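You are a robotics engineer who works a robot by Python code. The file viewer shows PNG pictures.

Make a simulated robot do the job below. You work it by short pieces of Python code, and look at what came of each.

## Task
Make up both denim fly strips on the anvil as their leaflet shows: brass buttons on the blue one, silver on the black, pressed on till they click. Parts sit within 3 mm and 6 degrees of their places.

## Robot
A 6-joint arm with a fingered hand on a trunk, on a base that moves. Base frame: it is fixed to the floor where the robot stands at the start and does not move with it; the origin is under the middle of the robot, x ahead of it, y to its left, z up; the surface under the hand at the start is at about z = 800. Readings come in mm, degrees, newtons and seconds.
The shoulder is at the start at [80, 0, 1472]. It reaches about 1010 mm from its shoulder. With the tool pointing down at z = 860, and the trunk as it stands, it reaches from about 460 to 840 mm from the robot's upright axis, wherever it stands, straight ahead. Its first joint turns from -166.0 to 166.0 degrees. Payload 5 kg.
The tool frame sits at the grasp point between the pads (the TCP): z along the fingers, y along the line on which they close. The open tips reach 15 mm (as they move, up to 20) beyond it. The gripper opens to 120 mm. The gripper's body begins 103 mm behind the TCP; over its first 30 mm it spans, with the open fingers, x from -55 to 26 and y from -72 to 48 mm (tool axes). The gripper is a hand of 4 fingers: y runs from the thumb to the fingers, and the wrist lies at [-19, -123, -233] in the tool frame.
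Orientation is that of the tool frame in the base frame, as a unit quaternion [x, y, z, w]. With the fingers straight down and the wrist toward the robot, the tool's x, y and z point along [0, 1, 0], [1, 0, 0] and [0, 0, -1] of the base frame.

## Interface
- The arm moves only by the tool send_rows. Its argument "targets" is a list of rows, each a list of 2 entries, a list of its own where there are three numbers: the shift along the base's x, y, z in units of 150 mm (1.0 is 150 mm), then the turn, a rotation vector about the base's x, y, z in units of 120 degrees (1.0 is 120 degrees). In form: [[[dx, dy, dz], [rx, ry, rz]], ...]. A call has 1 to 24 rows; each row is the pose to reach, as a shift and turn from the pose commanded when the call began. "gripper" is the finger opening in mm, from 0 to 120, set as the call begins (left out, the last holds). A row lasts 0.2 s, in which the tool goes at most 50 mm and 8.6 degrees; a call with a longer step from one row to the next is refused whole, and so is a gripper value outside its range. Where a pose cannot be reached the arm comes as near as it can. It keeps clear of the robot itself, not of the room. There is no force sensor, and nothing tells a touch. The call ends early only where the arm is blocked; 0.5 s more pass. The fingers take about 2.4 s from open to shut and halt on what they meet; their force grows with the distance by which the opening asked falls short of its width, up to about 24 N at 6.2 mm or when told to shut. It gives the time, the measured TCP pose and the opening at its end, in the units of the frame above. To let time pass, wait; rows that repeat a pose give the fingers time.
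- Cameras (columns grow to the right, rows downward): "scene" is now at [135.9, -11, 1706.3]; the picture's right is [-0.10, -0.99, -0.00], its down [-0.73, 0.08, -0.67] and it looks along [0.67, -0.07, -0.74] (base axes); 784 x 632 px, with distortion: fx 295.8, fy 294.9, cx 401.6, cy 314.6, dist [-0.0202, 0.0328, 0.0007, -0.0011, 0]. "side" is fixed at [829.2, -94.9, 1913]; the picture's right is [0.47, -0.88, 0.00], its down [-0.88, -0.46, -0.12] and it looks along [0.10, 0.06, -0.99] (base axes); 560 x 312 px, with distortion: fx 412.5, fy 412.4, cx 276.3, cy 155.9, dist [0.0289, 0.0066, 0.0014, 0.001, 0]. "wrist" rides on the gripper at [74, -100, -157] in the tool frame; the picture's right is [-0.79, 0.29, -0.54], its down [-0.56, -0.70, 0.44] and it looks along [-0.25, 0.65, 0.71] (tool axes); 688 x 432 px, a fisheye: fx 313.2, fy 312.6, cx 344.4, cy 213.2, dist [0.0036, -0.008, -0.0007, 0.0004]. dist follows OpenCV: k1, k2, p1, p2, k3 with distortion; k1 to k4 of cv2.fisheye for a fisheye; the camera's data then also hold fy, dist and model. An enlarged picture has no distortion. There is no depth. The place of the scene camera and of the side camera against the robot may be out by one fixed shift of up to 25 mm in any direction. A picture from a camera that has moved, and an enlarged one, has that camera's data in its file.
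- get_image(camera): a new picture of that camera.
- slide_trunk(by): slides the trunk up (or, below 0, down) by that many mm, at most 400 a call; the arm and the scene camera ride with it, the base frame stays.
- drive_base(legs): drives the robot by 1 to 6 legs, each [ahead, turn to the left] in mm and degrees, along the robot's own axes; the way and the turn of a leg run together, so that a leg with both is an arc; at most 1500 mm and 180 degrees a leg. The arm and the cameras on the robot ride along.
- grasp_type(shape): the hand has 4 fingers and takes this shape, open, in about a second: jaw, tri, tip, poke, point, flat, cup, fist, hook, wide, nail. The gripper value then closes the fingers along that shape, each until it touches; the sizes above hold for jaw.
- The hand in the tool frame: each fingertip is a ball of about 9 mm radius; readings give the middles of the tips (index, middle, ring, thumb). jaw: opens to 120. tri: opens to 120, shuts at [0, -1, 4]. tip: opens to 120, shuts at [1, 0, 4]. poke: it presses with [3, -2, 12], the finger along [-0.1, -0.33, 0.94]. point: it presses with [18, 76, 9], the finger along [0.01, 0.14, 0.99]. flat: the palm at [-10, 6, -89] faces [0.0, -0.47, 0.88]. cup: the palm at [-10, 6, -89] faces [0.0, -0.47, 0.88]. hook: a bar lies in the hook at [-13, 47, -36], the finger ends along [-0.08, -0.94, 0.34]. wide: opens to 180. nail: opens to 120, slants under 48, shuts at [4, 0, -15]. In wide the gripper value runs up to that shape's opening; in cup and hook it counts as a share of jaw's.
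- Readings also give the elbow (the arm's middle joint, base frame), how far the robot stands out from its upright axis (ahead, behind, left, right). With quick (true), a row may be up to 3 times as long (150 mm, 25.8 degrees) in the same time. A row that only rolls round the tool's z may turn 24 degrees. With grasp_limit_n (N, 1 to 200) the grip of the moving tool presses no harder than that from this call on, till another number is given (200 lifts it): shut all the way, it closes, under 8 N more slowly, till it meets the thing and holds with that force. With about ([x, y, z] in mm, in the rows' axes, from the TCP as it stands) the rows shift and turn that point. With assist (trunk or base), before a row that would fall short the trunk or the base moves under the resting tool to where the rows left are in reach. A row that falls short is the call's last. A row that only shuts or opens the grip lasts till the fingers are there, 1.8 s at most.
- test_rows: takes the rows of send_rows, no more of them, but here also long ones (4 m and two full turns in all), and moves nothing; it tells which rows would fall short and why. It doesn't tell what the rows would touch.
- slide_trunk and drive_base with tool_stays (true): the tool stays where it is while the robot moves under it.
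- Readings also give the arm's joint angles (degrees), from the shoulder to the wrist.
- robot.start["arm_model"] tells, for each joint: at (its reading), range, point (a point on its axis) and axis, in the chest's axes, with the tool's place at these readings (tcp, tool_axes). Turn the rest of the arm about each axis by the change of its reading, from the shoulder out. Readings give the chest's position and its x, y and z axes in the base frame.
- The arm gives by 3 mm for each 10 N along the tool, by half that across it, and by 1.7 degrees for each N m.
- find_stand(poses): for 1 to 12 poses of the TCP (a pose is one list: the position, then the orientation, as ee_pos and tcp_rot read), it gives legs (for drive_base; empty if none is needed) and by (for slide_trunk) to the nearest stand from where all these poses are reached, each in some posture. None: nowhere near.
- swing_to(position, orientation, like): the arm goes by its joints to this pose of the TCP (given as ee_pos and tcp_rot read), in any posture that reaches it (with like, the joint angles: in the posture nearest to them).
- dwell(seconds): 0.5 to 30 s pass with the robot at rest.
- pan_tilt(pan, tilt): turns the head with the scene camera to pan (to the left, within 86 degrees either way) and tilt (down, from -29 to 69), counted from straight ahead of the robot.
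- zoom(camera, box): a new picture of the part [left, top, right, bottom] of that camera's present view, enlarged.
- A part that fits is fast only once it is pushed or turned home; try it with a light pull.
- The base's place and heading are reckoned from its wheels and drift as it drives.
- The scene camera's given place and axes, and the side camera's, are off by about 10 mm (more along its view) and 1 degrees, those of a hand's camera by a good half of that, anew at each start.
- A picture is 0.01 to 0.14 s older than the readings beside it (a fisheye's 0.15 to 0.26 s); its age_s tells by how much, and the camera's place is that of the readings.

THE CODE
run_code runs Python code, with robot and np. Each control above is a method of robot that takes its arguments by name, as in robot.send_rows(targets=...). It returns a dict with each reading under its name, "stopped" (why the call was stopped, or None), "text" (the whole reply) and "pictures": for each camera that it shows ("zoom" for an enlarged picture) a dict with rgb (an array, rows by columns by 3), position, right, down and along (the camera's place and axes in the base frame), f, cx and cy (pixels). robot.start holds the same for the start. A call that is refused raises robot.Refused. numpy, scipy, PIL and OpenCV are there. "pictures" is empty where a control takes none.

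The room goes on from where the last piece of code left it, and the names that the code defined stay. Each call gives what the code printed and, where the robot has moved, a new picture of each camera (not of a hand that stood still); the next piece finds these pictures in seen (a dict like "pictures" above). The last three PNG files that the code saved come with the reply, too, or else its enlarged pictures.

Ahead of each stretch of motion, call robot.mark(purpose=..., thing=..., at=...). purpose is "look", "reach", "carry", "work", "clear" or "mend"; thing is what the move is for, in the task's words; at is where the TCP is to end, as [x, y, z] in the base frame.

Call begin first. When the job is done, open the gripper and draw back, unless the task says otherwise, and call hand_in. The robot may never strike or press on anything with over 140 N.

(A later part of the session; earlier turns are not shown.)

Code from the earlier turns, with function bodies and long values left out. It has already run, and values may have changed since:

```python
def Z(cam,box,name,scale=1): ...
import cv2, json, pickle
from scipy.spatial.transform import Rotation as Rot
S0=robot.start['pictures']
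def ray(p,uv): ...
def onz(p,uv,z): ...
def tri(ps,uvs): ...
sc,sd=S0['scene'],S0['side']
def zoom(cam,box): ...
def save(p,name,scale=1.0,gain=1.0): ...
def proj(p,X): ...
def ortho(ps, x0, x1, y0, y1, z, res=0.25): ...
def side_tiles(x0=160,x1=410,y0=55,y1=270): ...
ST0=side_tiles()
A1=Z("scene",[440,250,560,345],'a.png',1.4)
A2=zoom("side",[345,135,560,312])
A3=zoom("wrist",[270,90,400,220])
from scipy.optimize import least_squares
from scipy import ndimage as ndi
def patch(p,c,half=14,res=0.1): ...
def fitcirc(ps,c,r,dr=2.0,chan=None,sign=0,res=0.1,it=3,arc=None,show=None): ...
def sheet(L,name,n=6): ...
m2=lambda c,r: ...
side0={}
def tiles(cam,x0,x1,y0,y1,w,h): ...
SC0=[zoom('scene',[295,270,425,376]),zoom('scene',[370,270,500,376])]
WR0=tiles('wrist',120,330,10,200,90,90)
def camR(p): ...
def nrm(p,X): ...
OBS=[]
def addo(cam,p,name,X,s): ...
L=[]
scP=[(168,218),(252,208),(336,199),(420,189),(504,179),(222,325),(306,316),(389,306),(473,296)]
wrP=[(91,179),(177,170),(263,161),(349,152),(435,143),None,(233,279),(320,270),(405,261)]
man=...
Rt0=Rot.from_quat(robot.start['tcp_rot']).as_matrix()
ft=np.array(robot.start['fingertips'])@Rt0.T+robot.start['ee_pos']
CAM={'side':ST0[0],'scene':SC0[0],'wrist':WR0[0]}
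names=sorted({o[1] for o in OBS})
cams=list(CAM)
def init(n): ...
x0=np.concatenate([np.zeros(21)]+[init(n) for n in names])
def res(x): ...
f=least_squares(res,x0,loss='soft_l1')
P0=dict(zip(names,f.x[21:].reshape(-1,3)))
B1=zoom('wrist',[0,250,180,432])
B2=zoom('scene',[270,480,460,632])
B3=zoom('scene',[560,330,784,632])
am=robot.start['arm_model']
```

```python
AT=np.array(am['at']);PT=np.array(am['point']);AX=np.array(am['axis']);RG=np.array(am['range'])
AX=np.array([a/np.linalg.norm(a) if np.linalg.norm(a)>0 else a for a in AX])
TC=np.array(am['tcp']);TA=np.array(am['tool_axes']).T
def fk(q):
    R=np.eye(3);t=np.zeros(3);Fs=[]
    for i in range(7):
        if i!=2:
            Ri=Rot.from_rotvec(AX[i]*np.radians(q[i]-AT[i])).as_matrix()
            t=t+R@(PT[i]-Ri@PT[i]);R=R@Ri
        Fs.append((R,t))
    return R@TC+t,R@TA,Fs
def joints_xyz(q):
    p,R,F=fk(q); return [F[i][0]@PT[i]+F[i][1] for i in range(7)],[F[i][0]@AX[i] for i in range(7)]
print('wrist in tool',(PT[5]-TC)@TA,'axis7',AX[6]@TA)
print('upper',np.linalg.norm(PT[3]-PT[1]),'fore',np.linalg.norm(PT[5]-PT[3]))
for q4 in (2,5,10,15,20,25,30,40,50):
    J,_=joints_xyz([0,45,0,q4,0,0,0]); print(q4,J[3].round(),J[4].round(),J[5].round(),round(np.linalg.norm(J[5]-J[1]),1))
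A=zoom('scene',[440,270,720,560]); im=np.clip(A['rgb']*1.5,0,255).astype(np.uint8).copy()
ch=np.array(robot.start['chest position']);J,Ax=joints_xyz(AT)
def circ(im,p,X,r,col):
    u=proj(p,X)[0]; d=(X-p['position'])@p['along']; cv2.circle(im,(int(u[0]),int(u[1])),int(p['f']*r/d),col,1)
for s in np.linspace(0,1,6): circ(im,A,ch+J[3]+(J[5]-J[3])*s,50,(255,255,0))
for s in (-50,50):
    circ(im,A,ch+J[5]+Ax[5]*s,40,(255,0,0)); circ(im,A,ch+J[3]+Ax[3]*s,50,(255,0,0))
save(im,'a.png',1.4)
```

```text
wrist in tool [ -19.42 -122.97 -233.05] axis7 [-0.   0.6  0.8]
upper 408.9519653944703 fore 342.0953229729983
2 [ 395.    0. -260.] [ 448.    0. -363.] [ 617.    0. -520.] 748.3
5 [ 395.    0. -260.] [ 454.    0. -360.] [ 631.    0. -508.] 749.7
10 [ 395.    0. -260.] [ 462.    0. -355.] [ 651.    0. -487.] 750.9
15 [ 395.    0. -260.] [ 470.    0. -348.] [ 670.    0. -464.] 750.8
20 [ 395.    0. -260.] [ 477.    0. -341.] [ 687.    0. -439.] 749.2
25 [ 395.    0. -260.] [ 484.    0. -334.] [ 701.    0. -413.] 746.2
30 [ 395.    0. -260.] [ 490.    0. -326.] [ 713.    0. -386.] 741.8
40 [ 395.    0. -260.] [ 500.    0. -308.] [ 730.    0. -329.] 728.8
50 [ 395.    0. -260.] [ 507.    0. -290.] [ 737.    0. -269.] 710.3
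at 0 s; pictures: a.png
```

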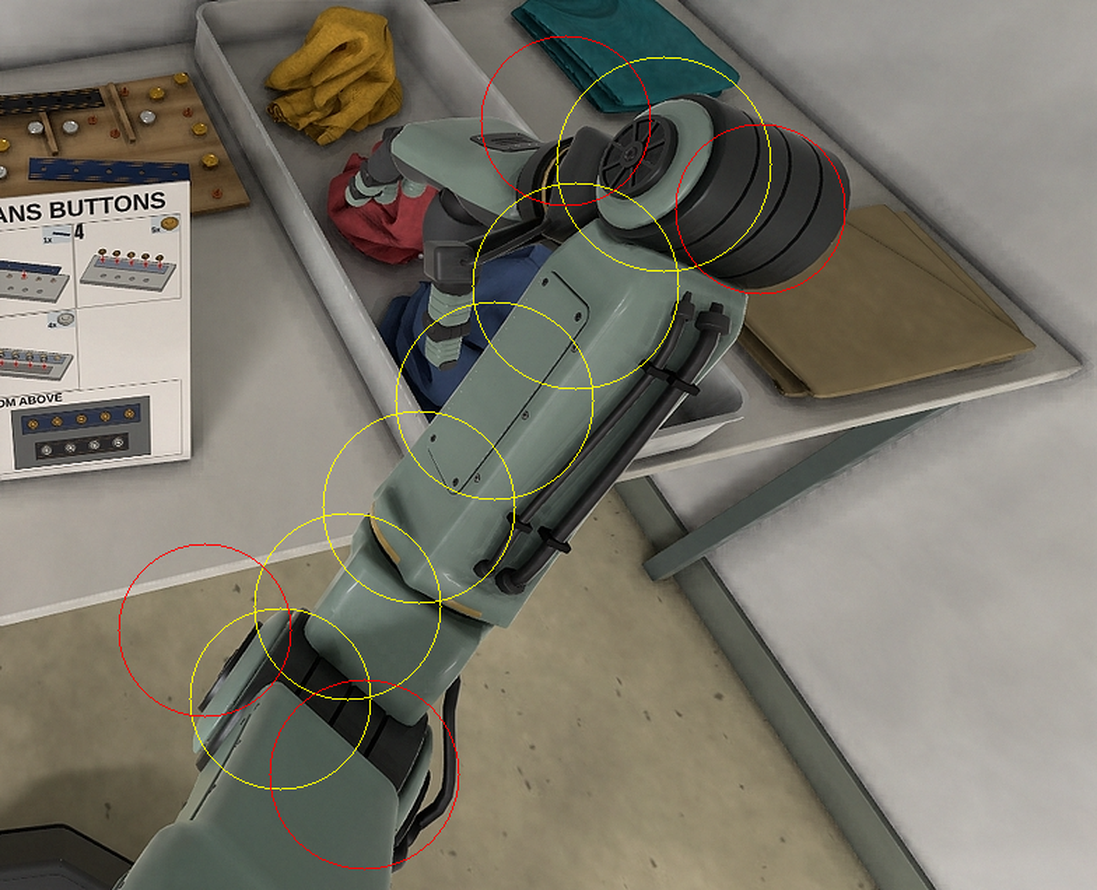

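```python
U0=np.array([38.,-407.2]);F0=np.array([-38.,-340.]);L1=np.linalg.norm(U0);L2=np.linalg.norm(F0)
a1=np.arctan2(U0[0],-U0[1]);a2=np.arctan2(F0[0],-F0[1])
def arm_geo(S,W):
    S=np.asarray(S,float);W=np.asarray(W,float)
    d=W-S;r=np.hypot(d[...,0],d[...,1]);D=np.hypot(r,d[...,2])
    cb=(D**2-L1**2-L2**2)/(2*L1*L2);ok=cb<=1;b=np.arccos(np.clip(cb,-1,1))
    g=np.arctan2(L2*np.sin(b),L1+L2*np.cos(b));ph=np.arctan2(r,-d[...,2])
    q2=ph-g-a1;q4=b+a1-a2;th=q2+q4
    e=np.stack([d[...,0]/r,d[...,1]/r,0*r],-1);ez=np.array([0,0,1.])
    E=S+e*(L1*np.sin(q2+a1))[...,None]-ez*(L1*np.cos(q2+a1))[...,None]
    fd=e*np.sin(th)[...,None]-ez*np.cos(th)[...,None]
    return ok,np.degrees(q2),np.degrees(q4),E,fd
LA=np.array([653.,207,1067]);LB=np.array([659.,-213,1067])
def dleaf(P):
    u=LB-LA;t=np.clip(((P-LA)@u)/(u@u),0,1);Q=LA+t[...,None]*u
    v=np.array([-165.,0,-263]);s=np.clip(((P-Q)@v)/(v@v),0,1)
    return np.linalg.norm(P-Q-s[...,None]*v,axis=-1)
def clear(S,W):
    ok,q2,q4,E,fd=arm_geo(S,W)
    c=np.min([dleaf(W-fd*s) for s in np.linspace(0,300,31)],0)-55
    c=np.minimum(c,dleaf(E)-65)
    c=np.minimum(c,np.min([dleaf(E+(S-E)*s) for s in (0.15,0.3,0.5)],0)-70)
    return np.where(ok,c,-999),q4,fd
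def Ryaw(y): return Rot.from_euler('z',y,degrees=True).as_matrix()@np.array([[0,1,0],[1,0,0],[0,0,-1.]])
WT=np.array([-19.4,-123,-233.])
def wall_d(P): return (1078-0.108*(P[...,1]-250)-P[...,0])*0.994
def best(Sxy,T,yaws,zs=np.arange(1250,1561,10.),q4min=27):
    W=np.array([T+Ryaw(y)@WT for y in yaws]);ax=np.array([Ryaw(y)@[0,0.6,0.8] for y in yaws])
    S=np.array([[*Sxy,z] for z in zs])
    Sb=np.broadcast_to(S[None],(len(W),len(S),3));Wb=np.broadcast_to(W[:,None],Sb.shape)
    c,q4,fd=clear(Sb,Wb);q6=np.degrees(np.arccos(np.einsum('ijk,ik->ij',fd,ax)))
    c=np.where((q4>=q4min)&(q6<112)&(q6>15)&(wall_d(Wb)>80),c,-999)
    i,j=np.unravel_index(c.argmax(),c.shape);return round(float(c[i,j])),int(yaws[i]),int(zs[j]),round(float(q4[i,j]))
TG={'blueplace':(np.array([1014,172,817.]),[6.5]),'blackplace':(np.array([959,166,817.]),[6.5]),'blackpick':(np.array([1011,-126,822.]),[6.5]),
'bluepick':(np.array([887,-195,813.]),[-8.7,171.3]),'P0':(np.array([1005,255,813.]),np.arange(-60,61,15)),'P5':(np.array([952,228,813.]),np.arange(-90,91,15)),
'T1':(np.array([812,-78,809.]),np.arange(-180,180,15)),'T4':(np.array([836,-323,809.]),np.arange(-180,180,15)),'B2':(np.array([1039,-322,809.]),np.arange(-45,46,15))}
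print(list(TG))
for xs in (280,320,360,400,440):
    for ys in (-50,-130,-220,-320):
        print(xs,ys,[best((xs,ys),*v) for v in TG.values()])
```

```text
['blueplace', 'blackplace', 'blackpick', 'bluepick', 'P0', 'P5', 'T1', 'T4', 'B2']
280 -50 [(-13, 6, 1420, 30), (-3, 6, 1500, 31), (1, 6, 1460, 30), (-36, -8, 1560, 45), (-29, 15, 1380, 30), (-4, 45, 1450, 28), (-3, -120, 1500, 30), (57, 30, 1510, 28), (-34, -45, 1270, 42)]
280 -130 [(-28, 6, 1370, 29), (-12, 6, 1460, 30), (0, 6, 1470, 32), (-41, -8, 1560, 51), (-39, 45, 1250, 32), (-17, 15, 1430, 28), (1, 105, 1500, 28), (82, 45, 1520, 31), (2, 15, 1320, 28)]
280 -220 [(-52, 6, 1250, 33), (-27, 6, 1390, 28), (4, 6, 1470, 30), (-41, -8, 1560, 52), (-999, -60, 1250, 12), (-41, 30, 1340, 27), (0, 90, 1540, 28), (113, 60, 1530, 31), (56, 30, 1330, 27)]
280 -320 [(-999, 6, 1250, 12), (-999, 6, 1250, 24), (-8, 6, 1440, 32), (-24, -8, 1250, 101), (-999, -60, 1250, 12), (-999, -90, 1250, 12), (-5, 90, 1520, 32), (146, 75, 1530, 31), (104, 45, 1310, 28)]
320 -50 [(11, 6, 1480, 30), (17, 6, 1550, 28), (30, 6, 1520, 27), (-44, -8, 1560, 57), (2, 30, 1440, 28), (11, 30, 1520, 29), (19, -135, 1520, 28), (53, 30, 1540, 32), (-13, -30, 1410, 30)]
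320 -130 [(4, 6, 1440, 27), (5, 6, 1510, 30), (30, 6, 1530, 28), (-47, -8, 1560, 62), (-21, 30, 1380, 29), (3, 30, 1480, 28), (16, 135, 1490, 28), (84, 45, 1560, 30), (15, 30, 1340, 31)]
320 -220 [(-37, 6, 1270, 49), (-5, 6, 1450, 27), (19, 6, 1520, 32), (-47, -8, 1560, 63), (-36, 30, 1250, 33), (-23, 45, 1390, 29), (19, 105, 1550, 28), (115, 75, 1540, 28), (65, 45, 1350, 28)]
320 -320 [(-999, 6, 1250, 12), (-43, 6, 1330, 28), (18, 6, 1500, 30), (-17, -8, 1250, 108), (-999, -60, 1250, 12), (-52, 30, 1250, 31), (12, 105, 1530, 31), (146, 90, 1540, 30), (112, 45, 1390, 31)]
360 -50 [(33, 6, 1530, 29), (0, 6, 1560, 43), (39, 6, 1560, 31), (-43, -8, 1250, 114), (25, 15, 1500, 28), (30, 60, 1520, 30), (36, 135, 1530, 27), (56, 45, 1540, 30), (16, -30, 1470, 29)]
360 -130 [(21, 6, 1490, 29), (18, 6, 1550, 31), (27, 6, 1560, 37), (-48, -8, 1250, 118), (2, 30, 1440, 30), (20, 45, 1510, 30), (39, 135, 1540, 27), (85, 60, 1560, 30), (35, 45, 1360, 27)]
360 -220 [(-4, 6, 1420, 29), (2, 6, 1490, 32), (30, 6, 1560, 35), (-49, -8, 1250, 118), (-16, 60, 1300, 27), (5, 45, 1450, 28), (34, 120, 1560, 29), (104, 75, 1560, 39), (77, 45, 1420, 29)]
360 -320 [(-39, 6, 1270, 34), (-24, 6, 1390, 30), (41, 6, 1550, 28), (-8, -8, 1250, 115), (-999, -60, 1250, 12), (-35, 60, 1290, 33), (29, 135, 1510, 28), (141, 105, 1550, 31), (124, 45, 1460, 29)]
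400 -50 [(34, 6, 1560, 36), (-14, 6, 1560, 56), (10, 6, 1560, 49), (40, 171, 1440, 30), (49, 30, 1540, 27), (45, 75, 1530, 31), (55, 150, 1560, 28), (58, 60, 1540, 28), (42, -30, 1520, 28)]
400 -130 [(34, 6, 1530, 32), (5, 6, 1560, 44), (3, 6, 1560, 52), (42, 171, 1460, 30), (32, 45, 1480, 29), (39, 60, 1530, 30), (48, -180, 1550, 30), (80, 75, 1560, 32), (53, 15, 1510, 27)]
400 -220 [(17, 6, 1470, 31), (19, 6, 1530, 32), (4, 6, 1560, 51), (36, 171, 1460, 32), (15, 60, 1380, 27), (16, 30, 1500, 30), (49, 165, 1540, 29), (110, 105, 1560, 29), (93, 45, 1480, 28)]
400 -320 [(-21, 6, 1360, 30), (-4, 6, 1440, 30), (20, 6, 1560, 44), (53, 171, 1450, 28), (-30, 45, 1260, 28), (-6, 75, 1330, 29), (42, 135, 1550, 30), (132, 120, 1560, 34), (132, 45, 1510, 30)]
440 -50 [(10, 6, 1560, 51), (-23, 6, 1560, 65), (-6, 6, 1560, 60), (72, 171, 1500, 27), (65, 60, 1540, 30), (67, 90, 1540, 30), (23, 165, 1560, 46), (58, -150, 1560, 31), (62, -30, 1560, 28)]
440 -130 [(40, 6, 1560, 36), (-8, 6, 1560, 55), (-11, 6, 1560, 63), (61, 171, 1510, 32), (48, 60, 1500, 31), (62, 90, 1510, 28), (24, -180, 1560, 45), (79, 105, 1550, 29), (73, 45, 1480, 27)]
440 -220 [(34, 6, 1510, 32), (29, 6, 1560, 34), (-10, 6, 1560, 62), (73, 171, 1520, 29), (35, 45, 1460, 28), (49, 60, 1520, 28), (46, -165, 1560, 35), (95, 150, 1560, 28), (105, 30, 1560, 28)]
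440 -320 [(13, 6, 1420, 28), (14, 6, 1480, 31), (5, 6, 1560, 56), (69, 171, 1500, 31), (9, 45, 1340, 28), (23, 75, 1400, 27), (53, -180, 1530, 29), (118, 75, 1560, 70), (138, 45, 1550, 33)]
at 0 s; pictures: none, as the robot has not moved
```

```python
def arc(p,leg):
    x,y,h=p;a,t=leg;t=np.radians(t);h=np.radians(h)
    if abs(t)<1e-6: return (x+a*np.cos(h),y+a*np.sin(h),np.degrees(h))
    r=a/t;return (x+r*(np.sin(h+t)-np.sin(h)),y-r*(np.cos(h+t)-np.cos(h)),np.degrees(h+t))
f=least_squares(lambda v:np.array(arc(arc((1.7,0.6,0),(v[0],v[1])),(v[2],7-v[1]))[:2])-[332,-125],[150,-45,220]) if False else None
sol=least_squares(lambda v:np.array(arc(arc((1.7,0.6,0),(v[0]*0.45,v[1])),(v[0]*0.55,7-v[1]))[:2])-[332,-125],[370,-45]).x
legs=[[round(sol[0]*0.45,1),round(sol[1],1)],[round(sol[0]*0.55,1),round(7-sol[1],1)]]
print(legs)
pts=[arc((1.7,0.6,0),np.array(legs[0])*s) for s in np.linspace(0,1,8)];pts+=[arc(pts[-1],np.array(legs[1])*s) for s in np.linspace(0,1,8)]
print('leg distance',min(np.hypot(p[0]-367,p[1]-241) for p in pts))
robot.mark(purpose='reach',thing='first tack on the board',at=[870,-385,1242])
r=robot.grasp_type(shape='nail');print(r['text'])
r=robot.slide_trunk(by=86);print(r['text'])
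r=robot.drive_base(legs=legs);print(r['text']);LAST=r
```

```text
[[np.float64(164.1), np.float64(-45.5)], [np.float64(200.6), np.float64(52.5)]]
leg distance 367.72878074667636
time: 0.9
ee_pos: [502.2, -321.8, 1154.3]
tcp_rot: [0.707, 0.707, 0.001, -0.001]
width: 116.0
shape: nail
fingertips: [[-0.1, 64.4, 5.0], [-12.3, -3.6, -50.1], [-33.3, -7.4, -62.9], [0.5, -70.1, 1.9]]
joint angles: [48.7, 28.1, 0.0, 116.8, 29.9, -115.2, -28.5]
elbow: [227.9, -168.8, 1132.2]
trunk travel left (down, up): [-752.0, 88.0]
robot x, y, heading: [1.7, 0.6, 0.0]
stands out: [578.0, 296.0, 338.0, 395.0]
chest position: [-0.6, -0.9, 1472.3]
chest axes: [[1.0, 0.0, 0.0], [0.0, 1.0, 0.0001], [0.0, -0.0001, 1.0]]
head pan, tilt: [-5.8, 47.6]
time: 2.5
ee_pos: [502.4, -322.2, 1239.7]
tcp_rot: [0.707, 0.707, 0.0, -0.001]
width: 116.0
shape: nail
fingertips: [[-0.1, 64.4, 5.0], [-11.6, -3.4, -55.3], [-32.6, -8.8, -64.5], [0.5, -70.1, 1.9]]
joint angles: [48.7, 28.1, 0.0, 116.8, 29.9, -115.2, -28.5]
elbow: [230.9, -168.9, 1214.3]
trunk travel left (down, up): [-838.0, 2.0]
robot x, y, heading: [1.7, 0.6, 0.0]
stands out: [578.0, 296.0, 338.0, 395.0]
chest position: [0.5, -0.3, 1557.1]
chest axes: [[1.0, 0.0, -0.0002], [0.0, 1.0, 0.0002], [0.0002, -0.0002, 1.0]]
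head pan, tilt: [-5.8, 47.6]
time: 8.2
ee_pos: [873.7, -375.4, 1239.6]
tcp_rot: [0.656, 0.755, 0.0, 0.0]
width: 116.0
shape: nail
fingertips: [[-0.1, 64.4, 5.0], [-11.6, -3.4, -55.3], [-32.6, -8.8, -64.5], [0.5, -70.1, 1.9]]
joint angles: [48.8, 28.1, 0.0, 116.8, 29.9, -115.2, -28.6]
elbow: [584.4, -261.6, 1215.0]
trunk travel left (down, up): [-837.0, 3.0]
robot x, y, heading: [331.8, -124.8, 8.3]
stands out: [577.0, 296.0, 338.0, 395.0]
chest position: [331.9, -126.2, 1557.6]
chest axes: [[0.9903, 0.1387, 0.0005], [-0.1387, 0.9903, 0.0003], [-0.0005, -0.0004, 1.0]]
head pan, tilt: [-5.8, 47.6]
at 8 s; pictures: scene, wrist, side
```

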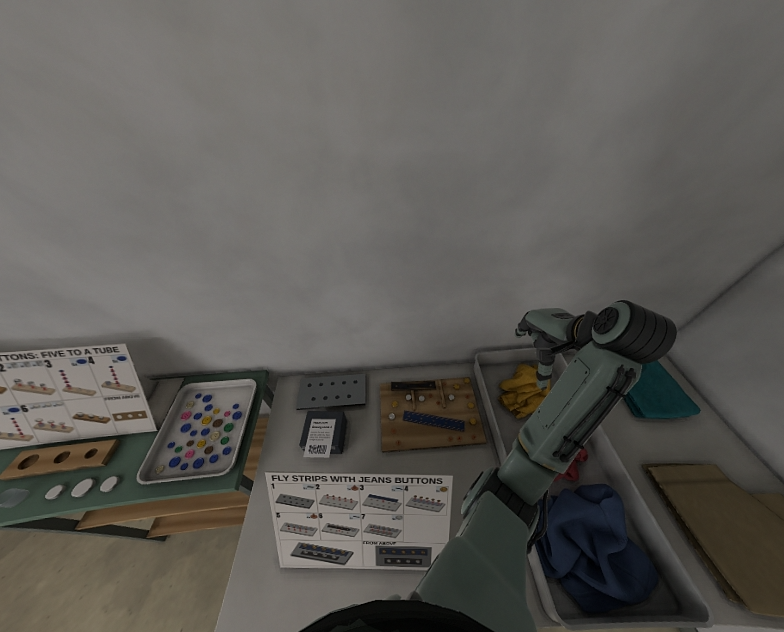

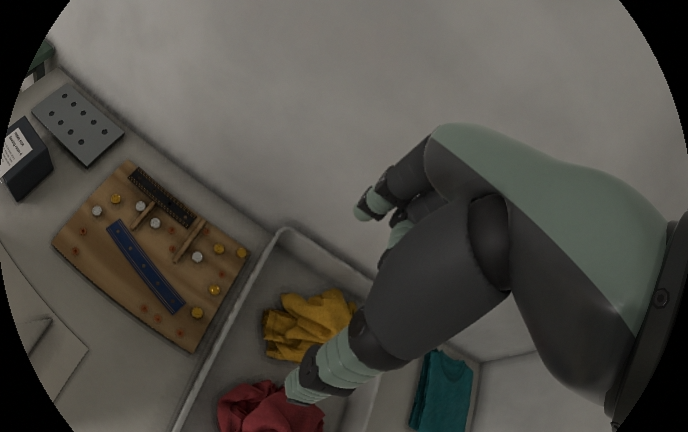

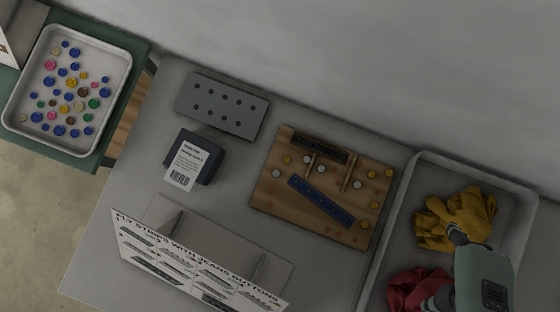

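```python
R1=LAST
save(zoom('wrist',[335,160,425,250]),'a.png',1.3,1.6)
save(zoom('wrist',[265,320,375,430]),'b.png',1.3,1.6)
save(zoom('scene',[495,295,625,400]),'c.png',1.4,1.6)
SC1=[zoom('scene',[280,355,410,461]),zoom('scene',[370,355,500,461]),zoom('scene',[250,450,380,556]),zoom('scene',[360,450,490,556])]
WR1=tiles('wrist',10,290,60,350,90,90)
print(len(WR1))
```

```text
16
at 8 s; pictures: a.png, b.png, c.png
```

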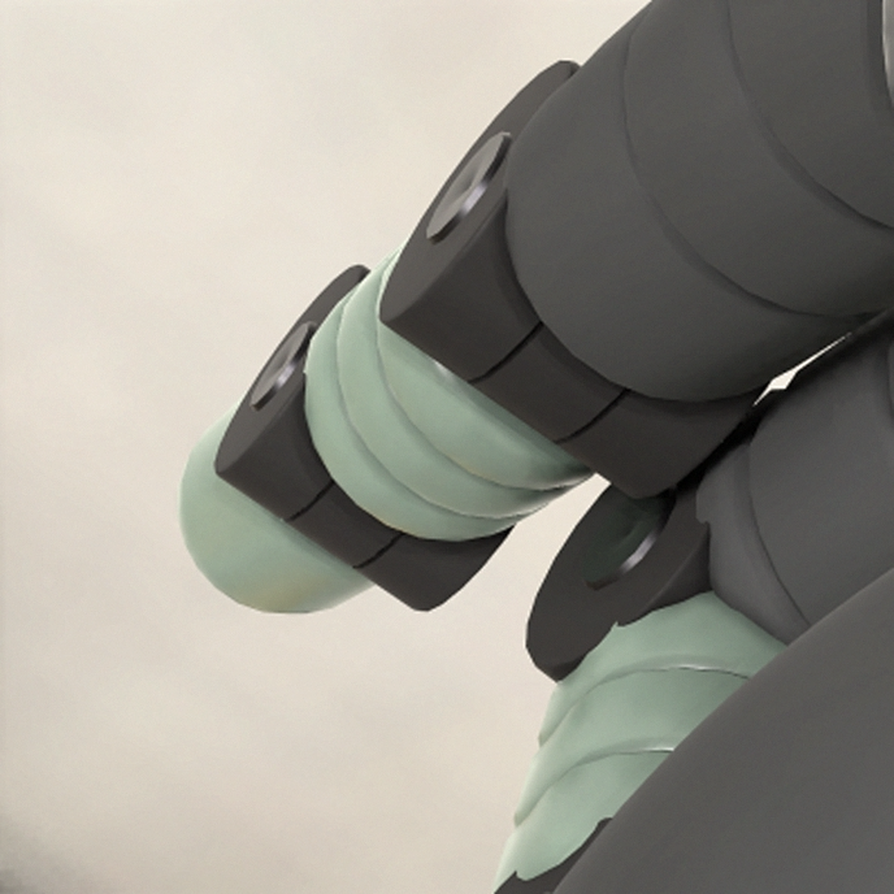

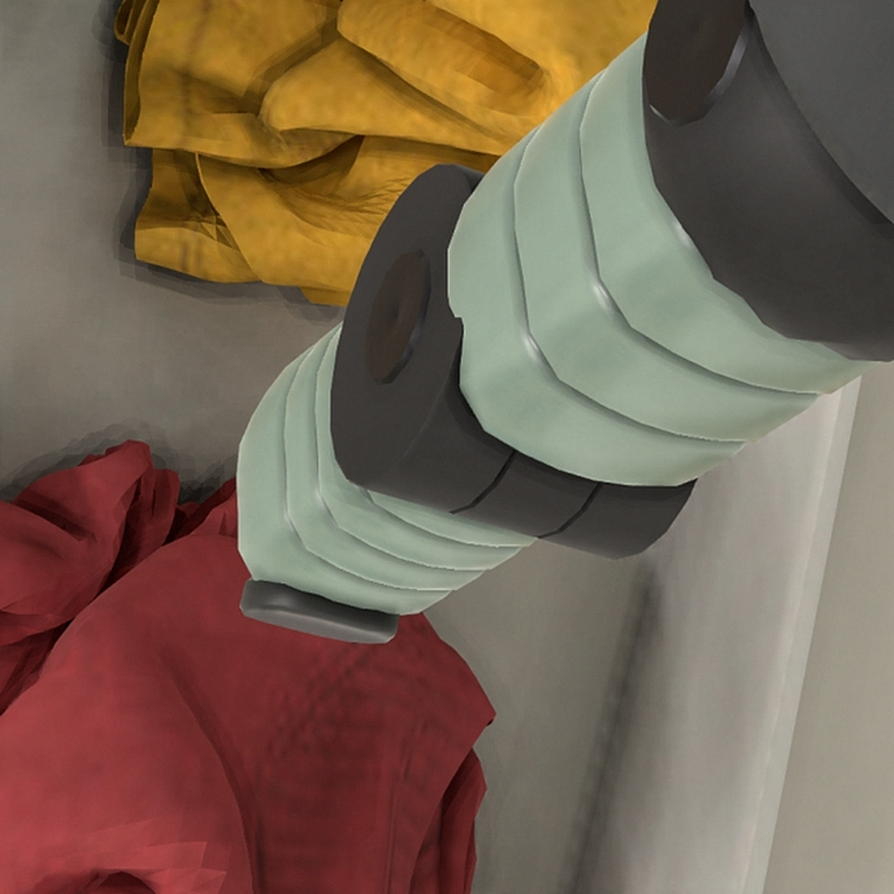

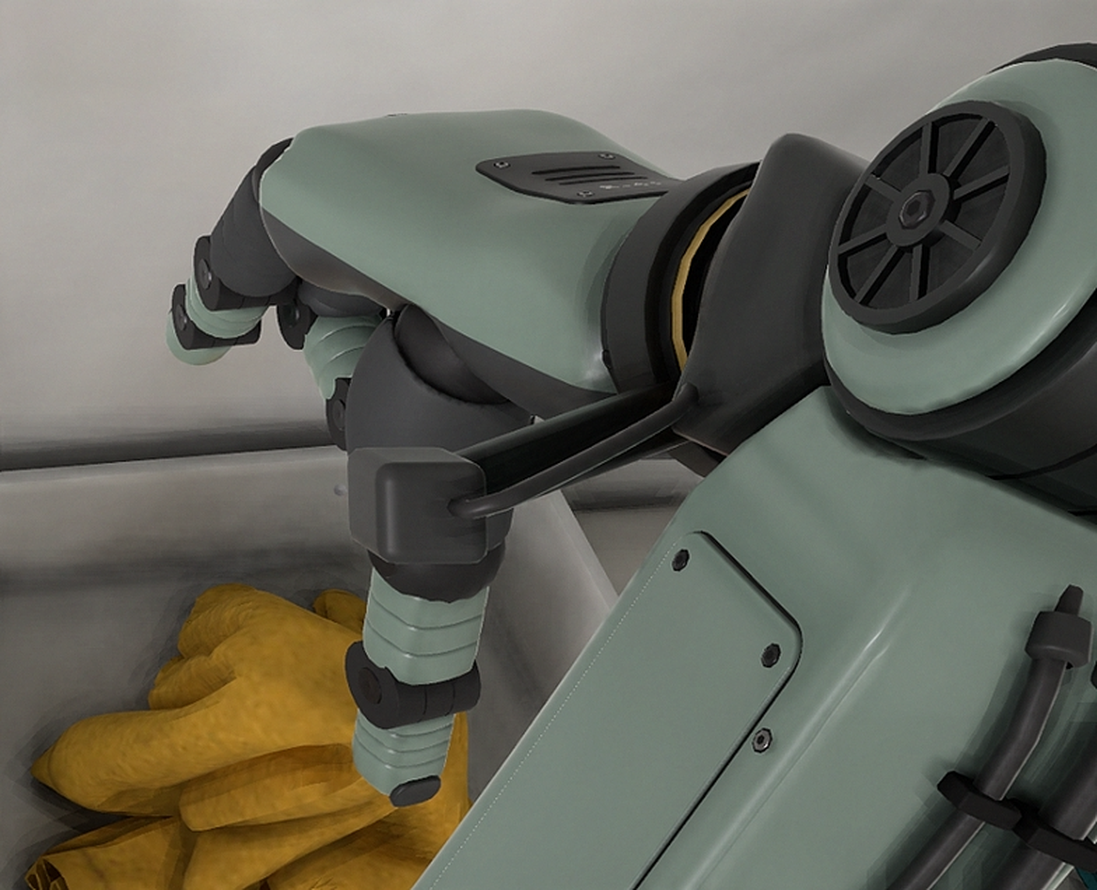

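```python
save(ortho(SC1,770,1110,-390,320,815,0.5),'a.png',gain=1.7)
save(ortho(WR1,770,1110,-390,320,815,0.5),'b.png',gain=1.5)
C1=zoom('side',[425,205,525,312]); save(C1,'c.png',2.2,1.6); print(C1['rgb'].shape)
HW1=zoom('wrist',[335,160,425,250]);HW2=zoom('wrist',[265,320,375,430]);HS1=zoom('scene',[495,295,625,400])
```

```text
(312, 560, 3)
at 8 s; pictures: a.png, b.png, c.png
```

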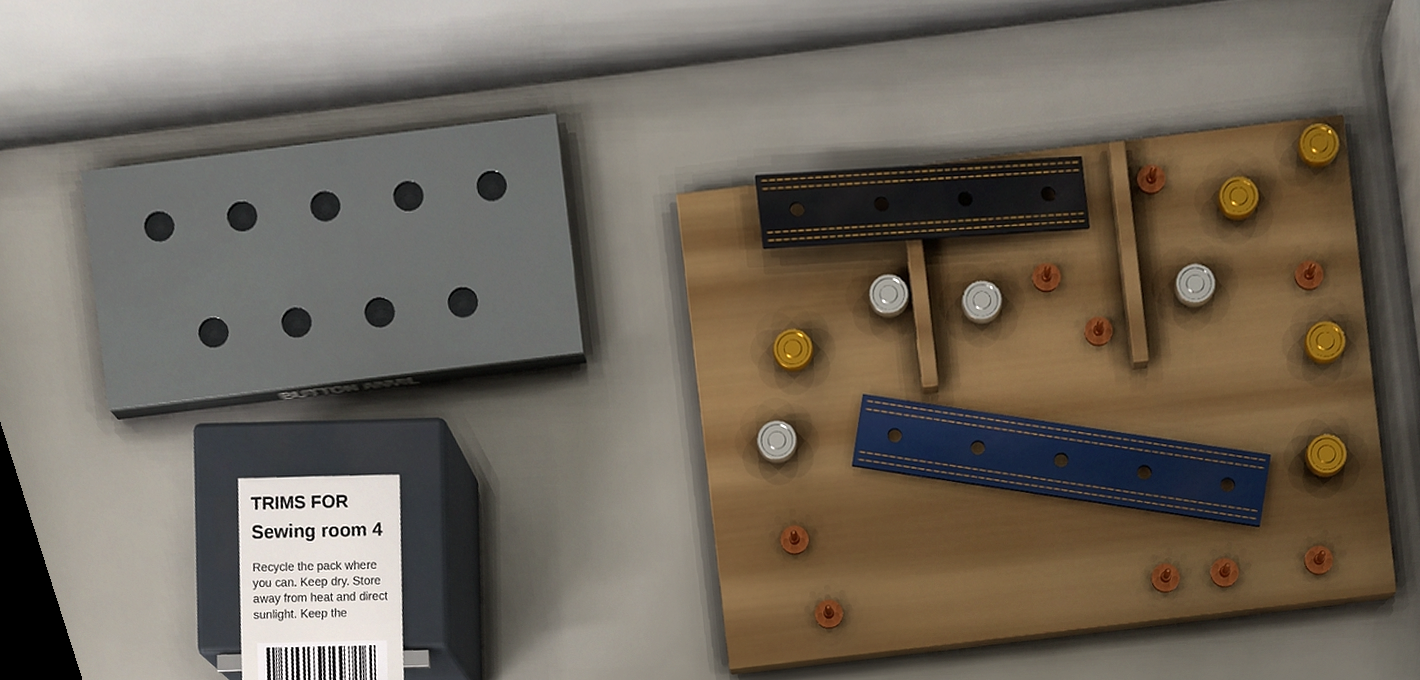

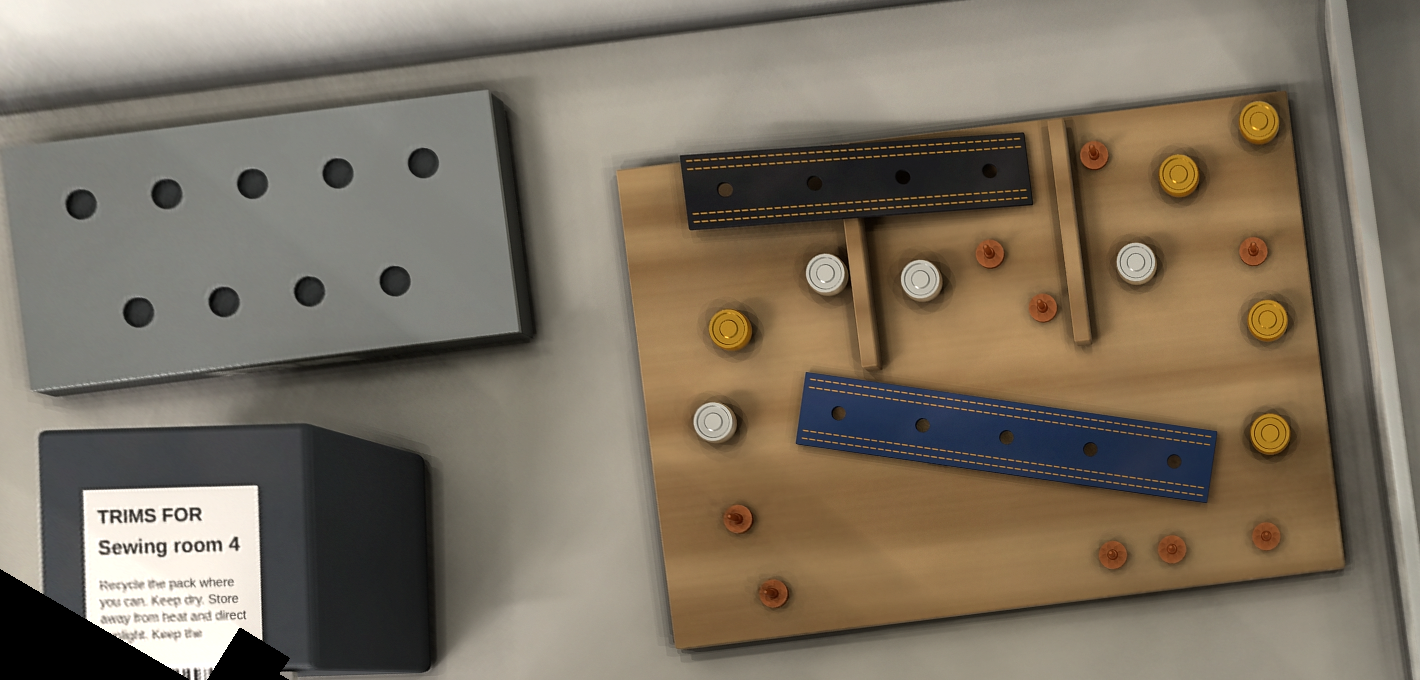

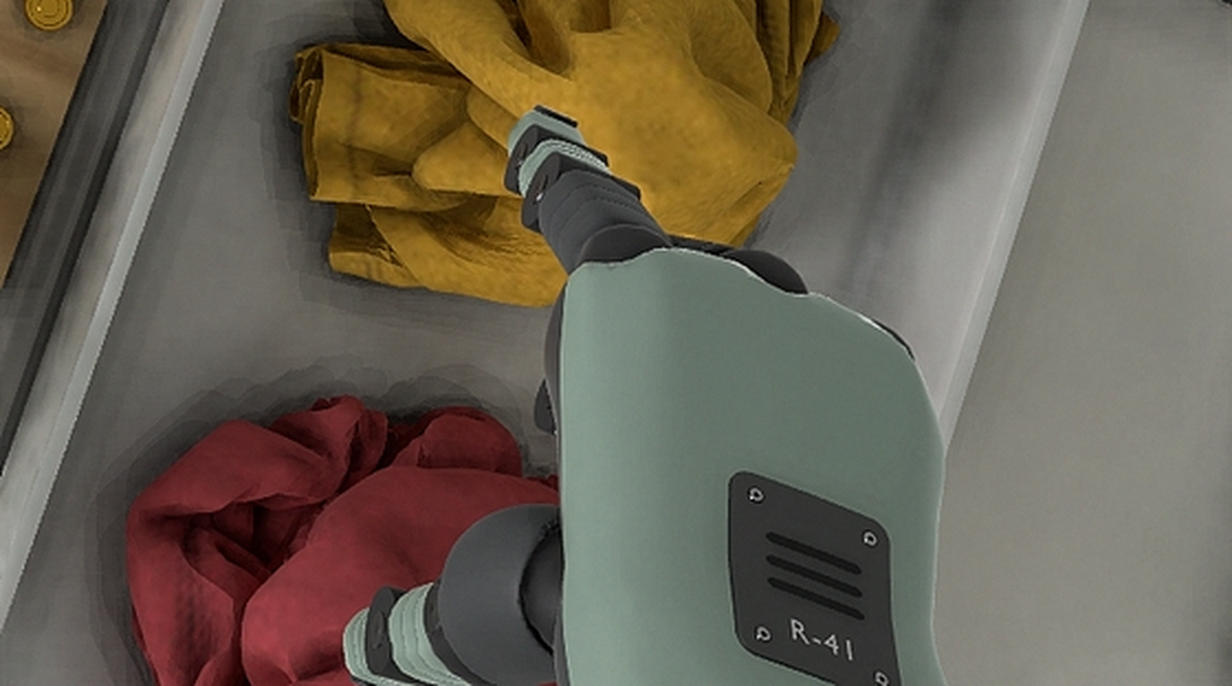

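```python
VIEW={};STN={};OB=[];PRI={}
def addstn(s,r,frame): STN[s]=dict(p=np.array(r['ee_pos'],float),R=Rot.from_quat(r['tcp_rot']).as_matrix(),frame=frame)
def addview(v,cam,p,s): VIEW[v]=dict(cam=cam,R=camR(p),pos=np.array(p['position'],float),stn=s)
def ob(v,p,name,X,s): OB.append((v,name,nrm(p,X),s))
def obpx(v,p,name,uv,s): OB.append((v,name,nrm(p,p['position']+ray(p,uv)[0]*100),s))
addstn(0,robot.start,0);addstn(1,R1,1)
addview('side','side',ST0[0],1);addview('sc0','scene',SC0[0],0);addview('wr0','wrist',WR0[0],0);addview('sc1','scene',SC1[0],1);addview('wr1','wrist',WR1[0],1)
for c,k,d,s in OBS: OB.append(({'side':'side','scene':'sc0','wrist':'wr0'}[c],k,d,s))
m3=lambda c,r:[1110-0.5*r,320-0.5*c,815]
L=[]
scP=[(159,226),(242,216),(325,206),(408,196),(492,186),(213,332),(296,322),(379,312),(463,302)]
wrP=[(81,204),(167,194),(252,184),(338,174),(423,163),(138,312),(224,302),(310,291),(395,281)]
for i in range(9):
    ob('sc1',SC1[0],'P%d'%i,fitcirc(SC1,m3(*scP[i]),7.5,sign=1,show=L)[0],2e-4)
    ob('wr1',WR1[0],'P%d'%i,fitcirc(WR1,m3(*wrP[i]),7.5,sign=1,show=L)[0],5e-4)
blue=lambda im:im[...,2]-im[...,0]
for i,(a,b) in enumerate(zip([(895,436),(978,448),(1061,460),(1144,472),(1227,484)],[(838,413),(922,425),(1006,437),(1090,449),(1174,461)])):
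    ob('sc1',SC1[0],'H%d'%i,fitcirc(SC1,m3(*a),3.5,1.2,chan=blue,sign=1,show=L)[0],3e-4)
    ob('wr1',WR1[0],'H%d'%i,fitcirc(WR1,m3(*b),3.5,1.2,chan=blue,sign=1,show=L)[0],3e-4)
man={'cBL':[(678,194),(617,171)],'cBR':[(1343,116),(1286,91)],'cNR':[(1394,594),(1343,569)],'K0':[(797,209),(725,190)],'K1':[(881,204),(814,183)],'K2':[(965,199),(903,177)],'K3':[(1049,194),(990,171)],
'aNR':[(584,353),(519,332)],'aFR':[(555,114),(489,90)],'rib2n':[(1139,362),(1082,341)],'rib2f':[(1116,142),(1056,119)],'boxFR':[(444,420),(307,424)],'boxFL':[(196,425),(41,432)],
'B0':[(793,347),(728,329)],'B1':[(1239,196),(1179,174)],'B2':[(1319,143),(1259,120)],'B3':[(1326,340),(1268,319)],'B4':[(1328,454),(1270,433)],'S1':[(888,294),(825,273)],'S2':[(982,300),(920,279)],'S3':[(1196,284),(1135,262)],
'T5':[(1309,275),(1253,251)],'T7':[(1046,277),(990,254)],'T4':[(1319,560),(1266,536)]}
for k,(a,b) in man.items():
    ob('sc1',SC1[0],k,m3(*a),1e-3); ob('wr1',WR1[0],k,m3(*b),1.2e-3)
s1=seen['scene']; obpx('sc1',s1,'LTL',[265,473],3e-3); obpx('sc1',s1,'LTR',[452,476],3e-3)
for k,a,b in [('h_s1',(756,495),(502,164)),('h_s2',(869,539),(607,156)),('h_s3',(762,634),(586,194))]:
    obpx('side',C1,k,np.array(a)/2.2,1e-3);obpx('sc1',HS1,k,np.array(b)/1.4,1e-3)
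for k,p,a,b,s in [('h_pip',HW1,(466,185),(203,272),2e-3),('h_dip',HW1,(280,365),(180,318),2e-3),('h_tip',HW1,(275,515),(197,335),4e-3),('h_tip_ip',HW2,(397,316),(370,685),2e-3)]:
    obpx('wr1',p,k,np.array(a)/1.3,s);obpx('sc1',HS1,k,np.array(b)/1.4,s/2)
obpx('side',C1,'h_pip',np.array([546,186])/2.2,2e-3);obpx('side',C1,'h_tip_ip',np.array([381,630])/2.2,2e-3)
PRI['h_tip']=(np.array([-0.1,64.4,5.0]),1.0)
from scipy.sparse import lil_matrix
SOL={}
def RV(w): return Rot.from_rotvec(np.radians(w)).as_matrix()
def solve(verbose=True,nfev=60):
    names=sorted({o[1] for o in OB}); keys=[('m',c) for c in ('side','scene','wrist')]+[('f',f) for f in sorted({s['frame'] for s in STN.values()})]+[('s',s) for s in STN]+[('v',v) for v in VIEW if VIEW[v]['cam']=='scene']
    idx={};n=0
    for k in keys: idx[k]=slice(n,n+6);n+=6
    for k in names: idx[k]=slice(n,n+3);n+=3
    x0=np.zeros(n)
    for k in idx:
        if k in SOL: x0[idx[k]]=SOL[k]
        elif isinstance(k,str):
            A=np.eye(3)*1e-6;b=np.array([950,0,815])*1e-6
            for v,kk,d,s in OB:
                if kk==k:
                    Rc,pc=campose(v,lambda q:SOL.get(q,np.zeros(6)));d=Rc@d;M=np.eye(3)-np.outer(d,d);A+=M;b+=M@pc;st=VIEW[v]['stn']
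            X=np.linalg.solve(A,b)
            if k.startswith('h_'): X=(X-STN[st]['p'])@STN[st]['R']
            x0[idx[k]]=PRI[k][0] if k in PRI else X
    vs=list(VIEW);OV=np.array([vs.index(o[0]) for o in OB]);OD=np.array([o[2] for o in OB]);OS=np.array([o[3] for o in OB]);ON=np.array([idx[o[1]].start for o in OB]);OH=np.array([o[1].startswith('h_') for o in OB])
    def res(x):
        g=lambda k:x[idx[k]]
        C=[campose(v,g) for v in vs];Rc=np.array([c[0] for c in C])[OV];pc=np.array([c[1] for c in C])[OV]
        X=x[ON[:,None]+np.arange(3)].copy()
        TP={}
        for i in np.nonzero(OH)[0]:
            st=VIEW[OB[i][0]]['stn']
            if st not in TP: TP[st]=tcppose(st,g)
            X[i]=TP[st][0]@X[i]+TP[st][1]
        d=np.einsum('ni,nij->nj',X-pc,Rc);d/=np.linalg.norm(d,axis=1,keepdims=True)
        r=[((d-OD)/OS[:,None]).ravel()]
        for k in keys:
            if k[0]=='m': sg=[0.7]*3+[16]*3 if k[1]!='wrist' else [0.4]*3+[4]*3
            elif k[0]=='f': sg=[0.02,0.02,1.0,8,8,0.3] if k[1]!=FRAME else [1e-3]*6
            elif k[0]=='s': sg=[0.08]*3+[0.3]*3
            else: sg=[0.1,0.1,0.25,1,1,1]
            r.append(g(k)/sg)
        for k,(m,s) in PRI.items():
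            if k in idx: r.append((g(k)-m)/s)
        r.append([(g('P%d'%i)[2]-g('P0')[2])/0.1 for i in range(1,9)]+[(g('H%d'%i)[2]-g('H0')[2])/0.2 for i in range(1,5)])
        return np.concatenate(r)
    f=least_squares(res,x0,loss='soft_l1',f_scale=2,max_nfev=nfev,x_scale='jac')
    for k in idx: SOL[k]=f.x[idx[k]].copy()
    e=np.linalg.norm(f.fun[:3*len(OB)].reshape(-1,3),axis=1)
    cov=np.linalg.pinv(f.jac.T@f.jac);SD={k:np.sqrt(np.diag(cov)[idx[k]]) for k in idx}
    if verbose:
        print('cost',f.cost,'n',len(OB),'worst',[(OB[i][0],OB[i][1],round(e[i],1)) for i in np.argsort(-e)[:6]])
        for k in keys: print(k,SOL[k],'+-',SD[k] if k[0]=='m' else '')
    return SD
FRAME=1
PIV=np.array([330,-125,0.])
def framefix(f,g,R,p):
    w=g(('f',f));Rf=RV(w[:3]);return Rf@R,Rf@(p-PIV)+PIV+w[3:]
def tcppose(s,g):
    S=STN[s];w=g(('s',s));return framefix(S['frame'],g,RV(w[:3])@S['R'],S['p']+w[3:])
def campose(v,g):
    V=VIEW[v];m=g(('m',V['cam']));R=V['R']@RV(m[:3]);p=V['pos']+V['R']@m[3:]
    if V['cam']=='side': return R,p
    S=STN[V['stn']]
    if V['cam']=='wrist':
        w=g(('s',V['stn']));Rn=RV(w[:3]);R=Rn@R;p=Rn@(p-S['p'])+S['p']+w[3:]
    else:
        w=g(('v',v));R=RV(w[:3])@R;p=p+w[3:]
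    return framefix(S['frame'],g,R,p)
import time;t=time.time();SD=solve();print(time.time()-t)
for k in SOL:
    if isinstance(k,str): print(k,SOL[k],SD[k])
```

```text
cost 19.16598799401596 n 213 worst [('wr0', 'boxFR', np.float64(1.5)), ('sc1', 'LTR', np.float64(1.1)), ('side', 'h_pip', np.float64(1.1)), ('sc0', 'tubFL', np.float64(1.0)), ('sc1', 'boxFR', np.float64(1.0)), ('side', 'boxFR', np.float64(0.9))]
('m', 'side') [ -0.03  -0.2   -0.79  -4.55  -3.43 -32.23] +- [0.21 0.17 0.32 3.62 5.07 6.7 ]
('m', 'scene') [ -0.05  -0.66   0.18  -7.36 -11.86   4.05] +- [0.18 0.26 0.27 4.   3.   6.55]
('m', 'wrist') [-0.23  0.59 -0.12  0.19  1.02  1.21] +- [0.22 0.2  0.25 1.47 1.5  3.64]
('f', 0) [ 0.   -0.    0.52 -1.27  2.01  0.06] +- 
('f', 1) [-0.  0. -0.  0. -0. -0.] +- 
('s', 0) [ 0.03 -0.04 -0.01  0.01  0.02  0.1 ] +- 
('s', 1) [-0.06  0.03  0.   -0.01 -0.03 -0.11] +- 
('v', 'sc0') [ 0.01  0.01  0.01 -0.14 -0.2  -0.43] +- 
('v', 'sc1') [-0.   -0.01  0.02  0.15  0.25  0.44] +- 
1.5342419147491455
B0 [946.93 -55.11 818.35] [3.67 3.41 7.05]
B1 [1023.49 -277.88  817.63] [3.76 2.01 7.21]
B2 [1050.04 -317.64  817.55] [3.95 2.04 7.28]
B3 [ 951.24 -321.66  817.74] [3.3  1.9  7.09]
B4 [ 894.42 -322.35  818.08] [3.06 1.89 6.99]
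H0 [ 906.91 -106.28  810.5 ] [3.33 2.91 6.96]
H1 [ 900.72 -148.21  810.5 ] [3.22 2.56 6.96]
H2 [ 894.55 -190.14  810.5 ] [3.12 2.26 6.96]
H3 [ 888.41 -232.11  810.5 ] [3.04 2.02 6.96]
H4 [ 882.19 -274.12  810.47] [2.98 1.88 6.96]
K0 [1012.13  -57.2   826.35] [4.   3.43 7.08]
K1 [1017.24  -98.89  821.98] [3.94 3.07 7.13]
K2 [1022.11 -141.19  817.66] [3.9  2.73 7.19]
K3 [1027.01 -183.21  813.24] [3.87 2.44 7.25]
LTL [ 653.69  214.64 1065.95] [4.73 6.25 4.84]
LTR [ 662.81 -209.44 1066.24] [3.27 2.46 4.19]
P0 [1010.89  266.18  813.32] [4.96 6.72 7.11]
P1 [1015.98  224.13  813.33] [4.82 6.27 7.11]
P2 [1021.06  182.06  813.33] [4.69 5.82 7.11]
P3 [1026.2   139.97  813.33] [4.56 5.38 7.11]
P4 [1031.36   97.87  813.33] [4.45 4.94 7.11]
P5 [957.32 238.34 813.31] [4.63 6.41 7.1 ]
P6 [962.42 196.28 813.31] [4.48 5.96 7.1 ]
P7 [967.53 154.2  813.31] [4.34 5.51 7.1 ]
P8 [972.64 112.13 813.32] [4.21 5.06 7.1 ]
S1 [ 974.26 -102.89  818.49] [3.68 2.99 7.09]
S2 [ 971.3  -149.81  818.27] [3.58 2.6  7.09]
S3 [ 979.45 -256.21  818.28] [3.49 2.   7.12]
T4 [ 844.31 -320.28  810.33] [2.97 1.93 7.01]
T5 [ 987.73 -314.53  810.56] [3.51 1.94 7.23]
T7 [ 986.77 -182.39  810.06] [3.62 2.39 7.21]
aFR [1066.92   64.78  814.76] [4.67 4.7  7.31]
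aNR [947.31  50.83 812.56] [3.98 4.46 7.12]
boxFL [884.6  225.13 872.81] [4.42 6.24 6.41]
boxFR [887.2  108.12 872.86] [3.96 5.   6.4 ]
cBL [1029.05    4.26  809.24] [4.26 4.05 7.29]
cBR [1068.87 -331.79  808.9 ] [4.1  2.11 7.41]
cNR [ 828.   -359.3   808.87] [2.95 2.04 7.01]
h_dip [ 13.97  54.51 -17.14] [2.36 4.24 4.35]
h_pip [ 18.04  48.05 -45.07] [2.01 3.36 3.3 ]
h_s1 [  -3.2    -4.55 -142.27] [2.62 3.19 3.55]
h_s2 [ -27.48   -4.81 -142.34] [2.81 3.2  3.55]
h_s3 [  -3.07  -29.82 -160.19] [2.69 3.08 3.52]
h_tip [-0.08 64.35  5.03] [0.97 0.98 0.98]
h_tip_ip [ 14.34 -67.16 -25.72] [2.46 2.69 4.24]
rib2f [1050.68 -216.85  817.58] [4.01 2.28 7.25]
rib2n [ 940.93 -229.25  817.14] [3.31 2.07 7.06]
tubFL [1124.13 -350.66  877.58] [7.26 3.58 8.72]
at 8 s; pictures: none, as the robot has not moved
```

```python
G=lambda k:SOL.get(k,np.zeros(6))
def fixed(v,ps):
    R,p=campose(v,G);out=[]
    for q in (ps if isinstance(ps,list) else [ps]):
        q=dict(q);q['position']=p;q['right'],q['down'],q['along']=R.T;out.append(q)
    return out
SC1full=seen['scene'];WR1full=seen['wrist']
o=ortho(fixed('side',ST0),940,1160,-390,400,801,0.6);save(o,'a.png',gain=1.5)
ang=np.arctan2(SOL['P4'][0]-SOL['P0'][0],SOL['P0'][1]-SOL['P4'][1]);print('anvil angle',np.degrees(ang))
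NW=np.array([np.cos(ang),np.sin(ang),0]);UW=np.array([-np.sin(ang),np.cos(ang),0])
def wallimg(p,d,u0=-350,u1=500,z0=900,z1=1350,res=3):
    us=np.arange(u1,u0,-res);zs=np.arange(z1,z0,-res);U,Zz=np.meshgrid(us,zs)
    P=(SOL['P2']*[1,1,0]+NW*d)[None]+U.reshape(-1,1)*UW+Zz.reshape(-1,1)*[0,0,1]
    uv=proj(p,P).astype(np.float32)
    return cv2.remap(p['rgb'].mean(2).astype(np.float32),uv[:,0].reshape(U.shape),uv[:,1].reshape(U.shape),cv2.INTER_LINEAR)
Va=fixed('sc0',S0['scene'])[0];Vb=fixed('sc1',SC1full)[0];Vc=fixed('side',S0['side'])[0];Vd=fixed('wr0',S0['wrist'])[0]
hp=lambda a:ndi.gaussian_filter(a,2)-ndi.gaussian_filter(a,9)
def ncc(a,b):
    a=hp(a)[12:-12,12:-12];b=hp(b)[12:-12,12:-12];return float((a*b).sum()/np.sqrt((a*a).sum()*(b*b).sum()))
for d in range(30,131,10):
    print(d,round(ncc(wallimg(Va,d),wallimg(Vb,d)),3),round(ncc(wallimg(Va,d,u1=250,z1=1150),wallimg(Vc,d,u1=250,z1=1150)),3),round(ncc(wallimg(Vb,d,u1=250,z1=1150),wallimg(Vc,d,u1=250,z1=1150)),3),round(ncc(wallimg(Vb,d,u1=150,z0=900,z1=1100),wallimg(Vd,d,u1=150,z0=900,z1=1100)),3))
save(np.vstack([np.clip(hp(wallimg(v,70))*40+128,0,255) for v in (Va,Vb,Vc,Vd)]),'b.png',1.5)
```

```text
anvil angle 6.932462599543676
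30 0.547 -0.008 0.034 -0.045
40 0.713 0.138 0.315 -0.08
50 0.858 0.091 0.188 -0.097
60 0.933 0.158 0.169 -0.13
70 0.92 0.075 0.083 -0.175
80 0.827 -0.01 0.009 -0.165
90 0.685 -0.029 -0.007 -0.082
100 0.527 -0.043 -0.012 0.071
110 0.385 -0.022 -0.006 0.235
120 0.272 0.042 -0.015 0.334
130 0.177 0.072 0.005 0.338
at 8 s; pictures: a.png, b.png
```

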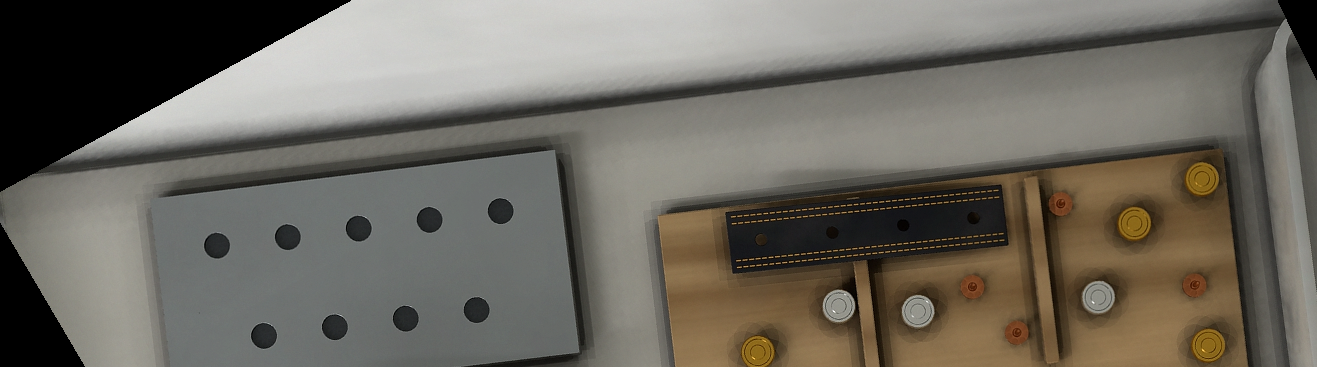

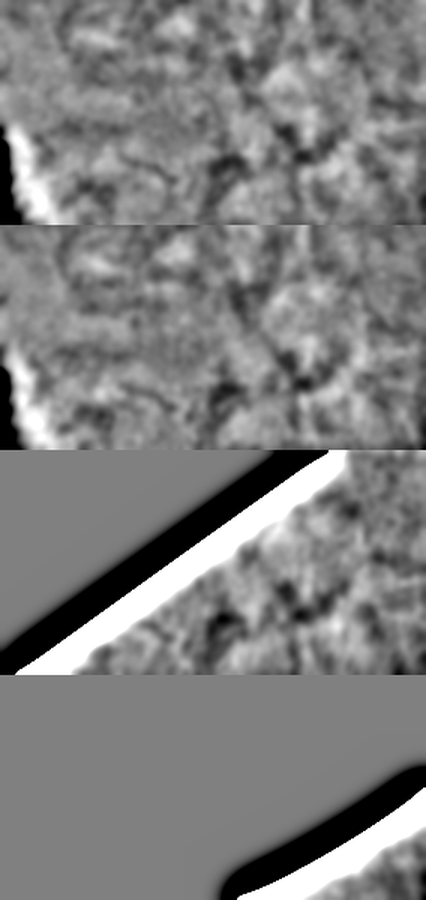

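```python
for d in range(50,92,3):
    kw=dict(u0=-330,u1=60,z0=860,z1=1120,res=2)
    print(d,round(ncc(wallimg(Va,d,**kw),wallimg(Vc,d,**kw)),3),round(ncc(wallimg(Vb,d,**kw),wallimg(Vc,d,**kw)),3),round(ncc(wallimg(Va,d,u1=350),wallimg(Vb,d,u1=350)),3))
for c,r_ in [(100,170),(358,141),(700,101),(1200,40)]:
    X=np.array([1160-0.6*r_,400-0.6*c,0]);print('table edge d',(X-SOL['P2']*[1,1,0])@NW)
```

```text
50 0.156 0.259 0.841
53 0.17 0.306 0.871
56 0.318 0.467 0.894
59 0.596 0.677 0.91
62 0.81 0.803 0.919
65 0.81 0.79 0.92
68 0.615 0.657 0.913
71 0.354 0.46 0.899
74 0.13 0.27 0.878
77 -0.02 0.119 0.851
80 -0.103 0.003 0.82
83 -0.134 -0.079 0.785
86 -0.14 -0.126 0.748
89 -0.131 -0.153 0.708
table edge d 55.73547440053573
table edge d 54.32401410982505
table edge d 53.38105750225752
table edge d 53.50369056301389
at 8 s; pictures: none, as the robot has not moved
```

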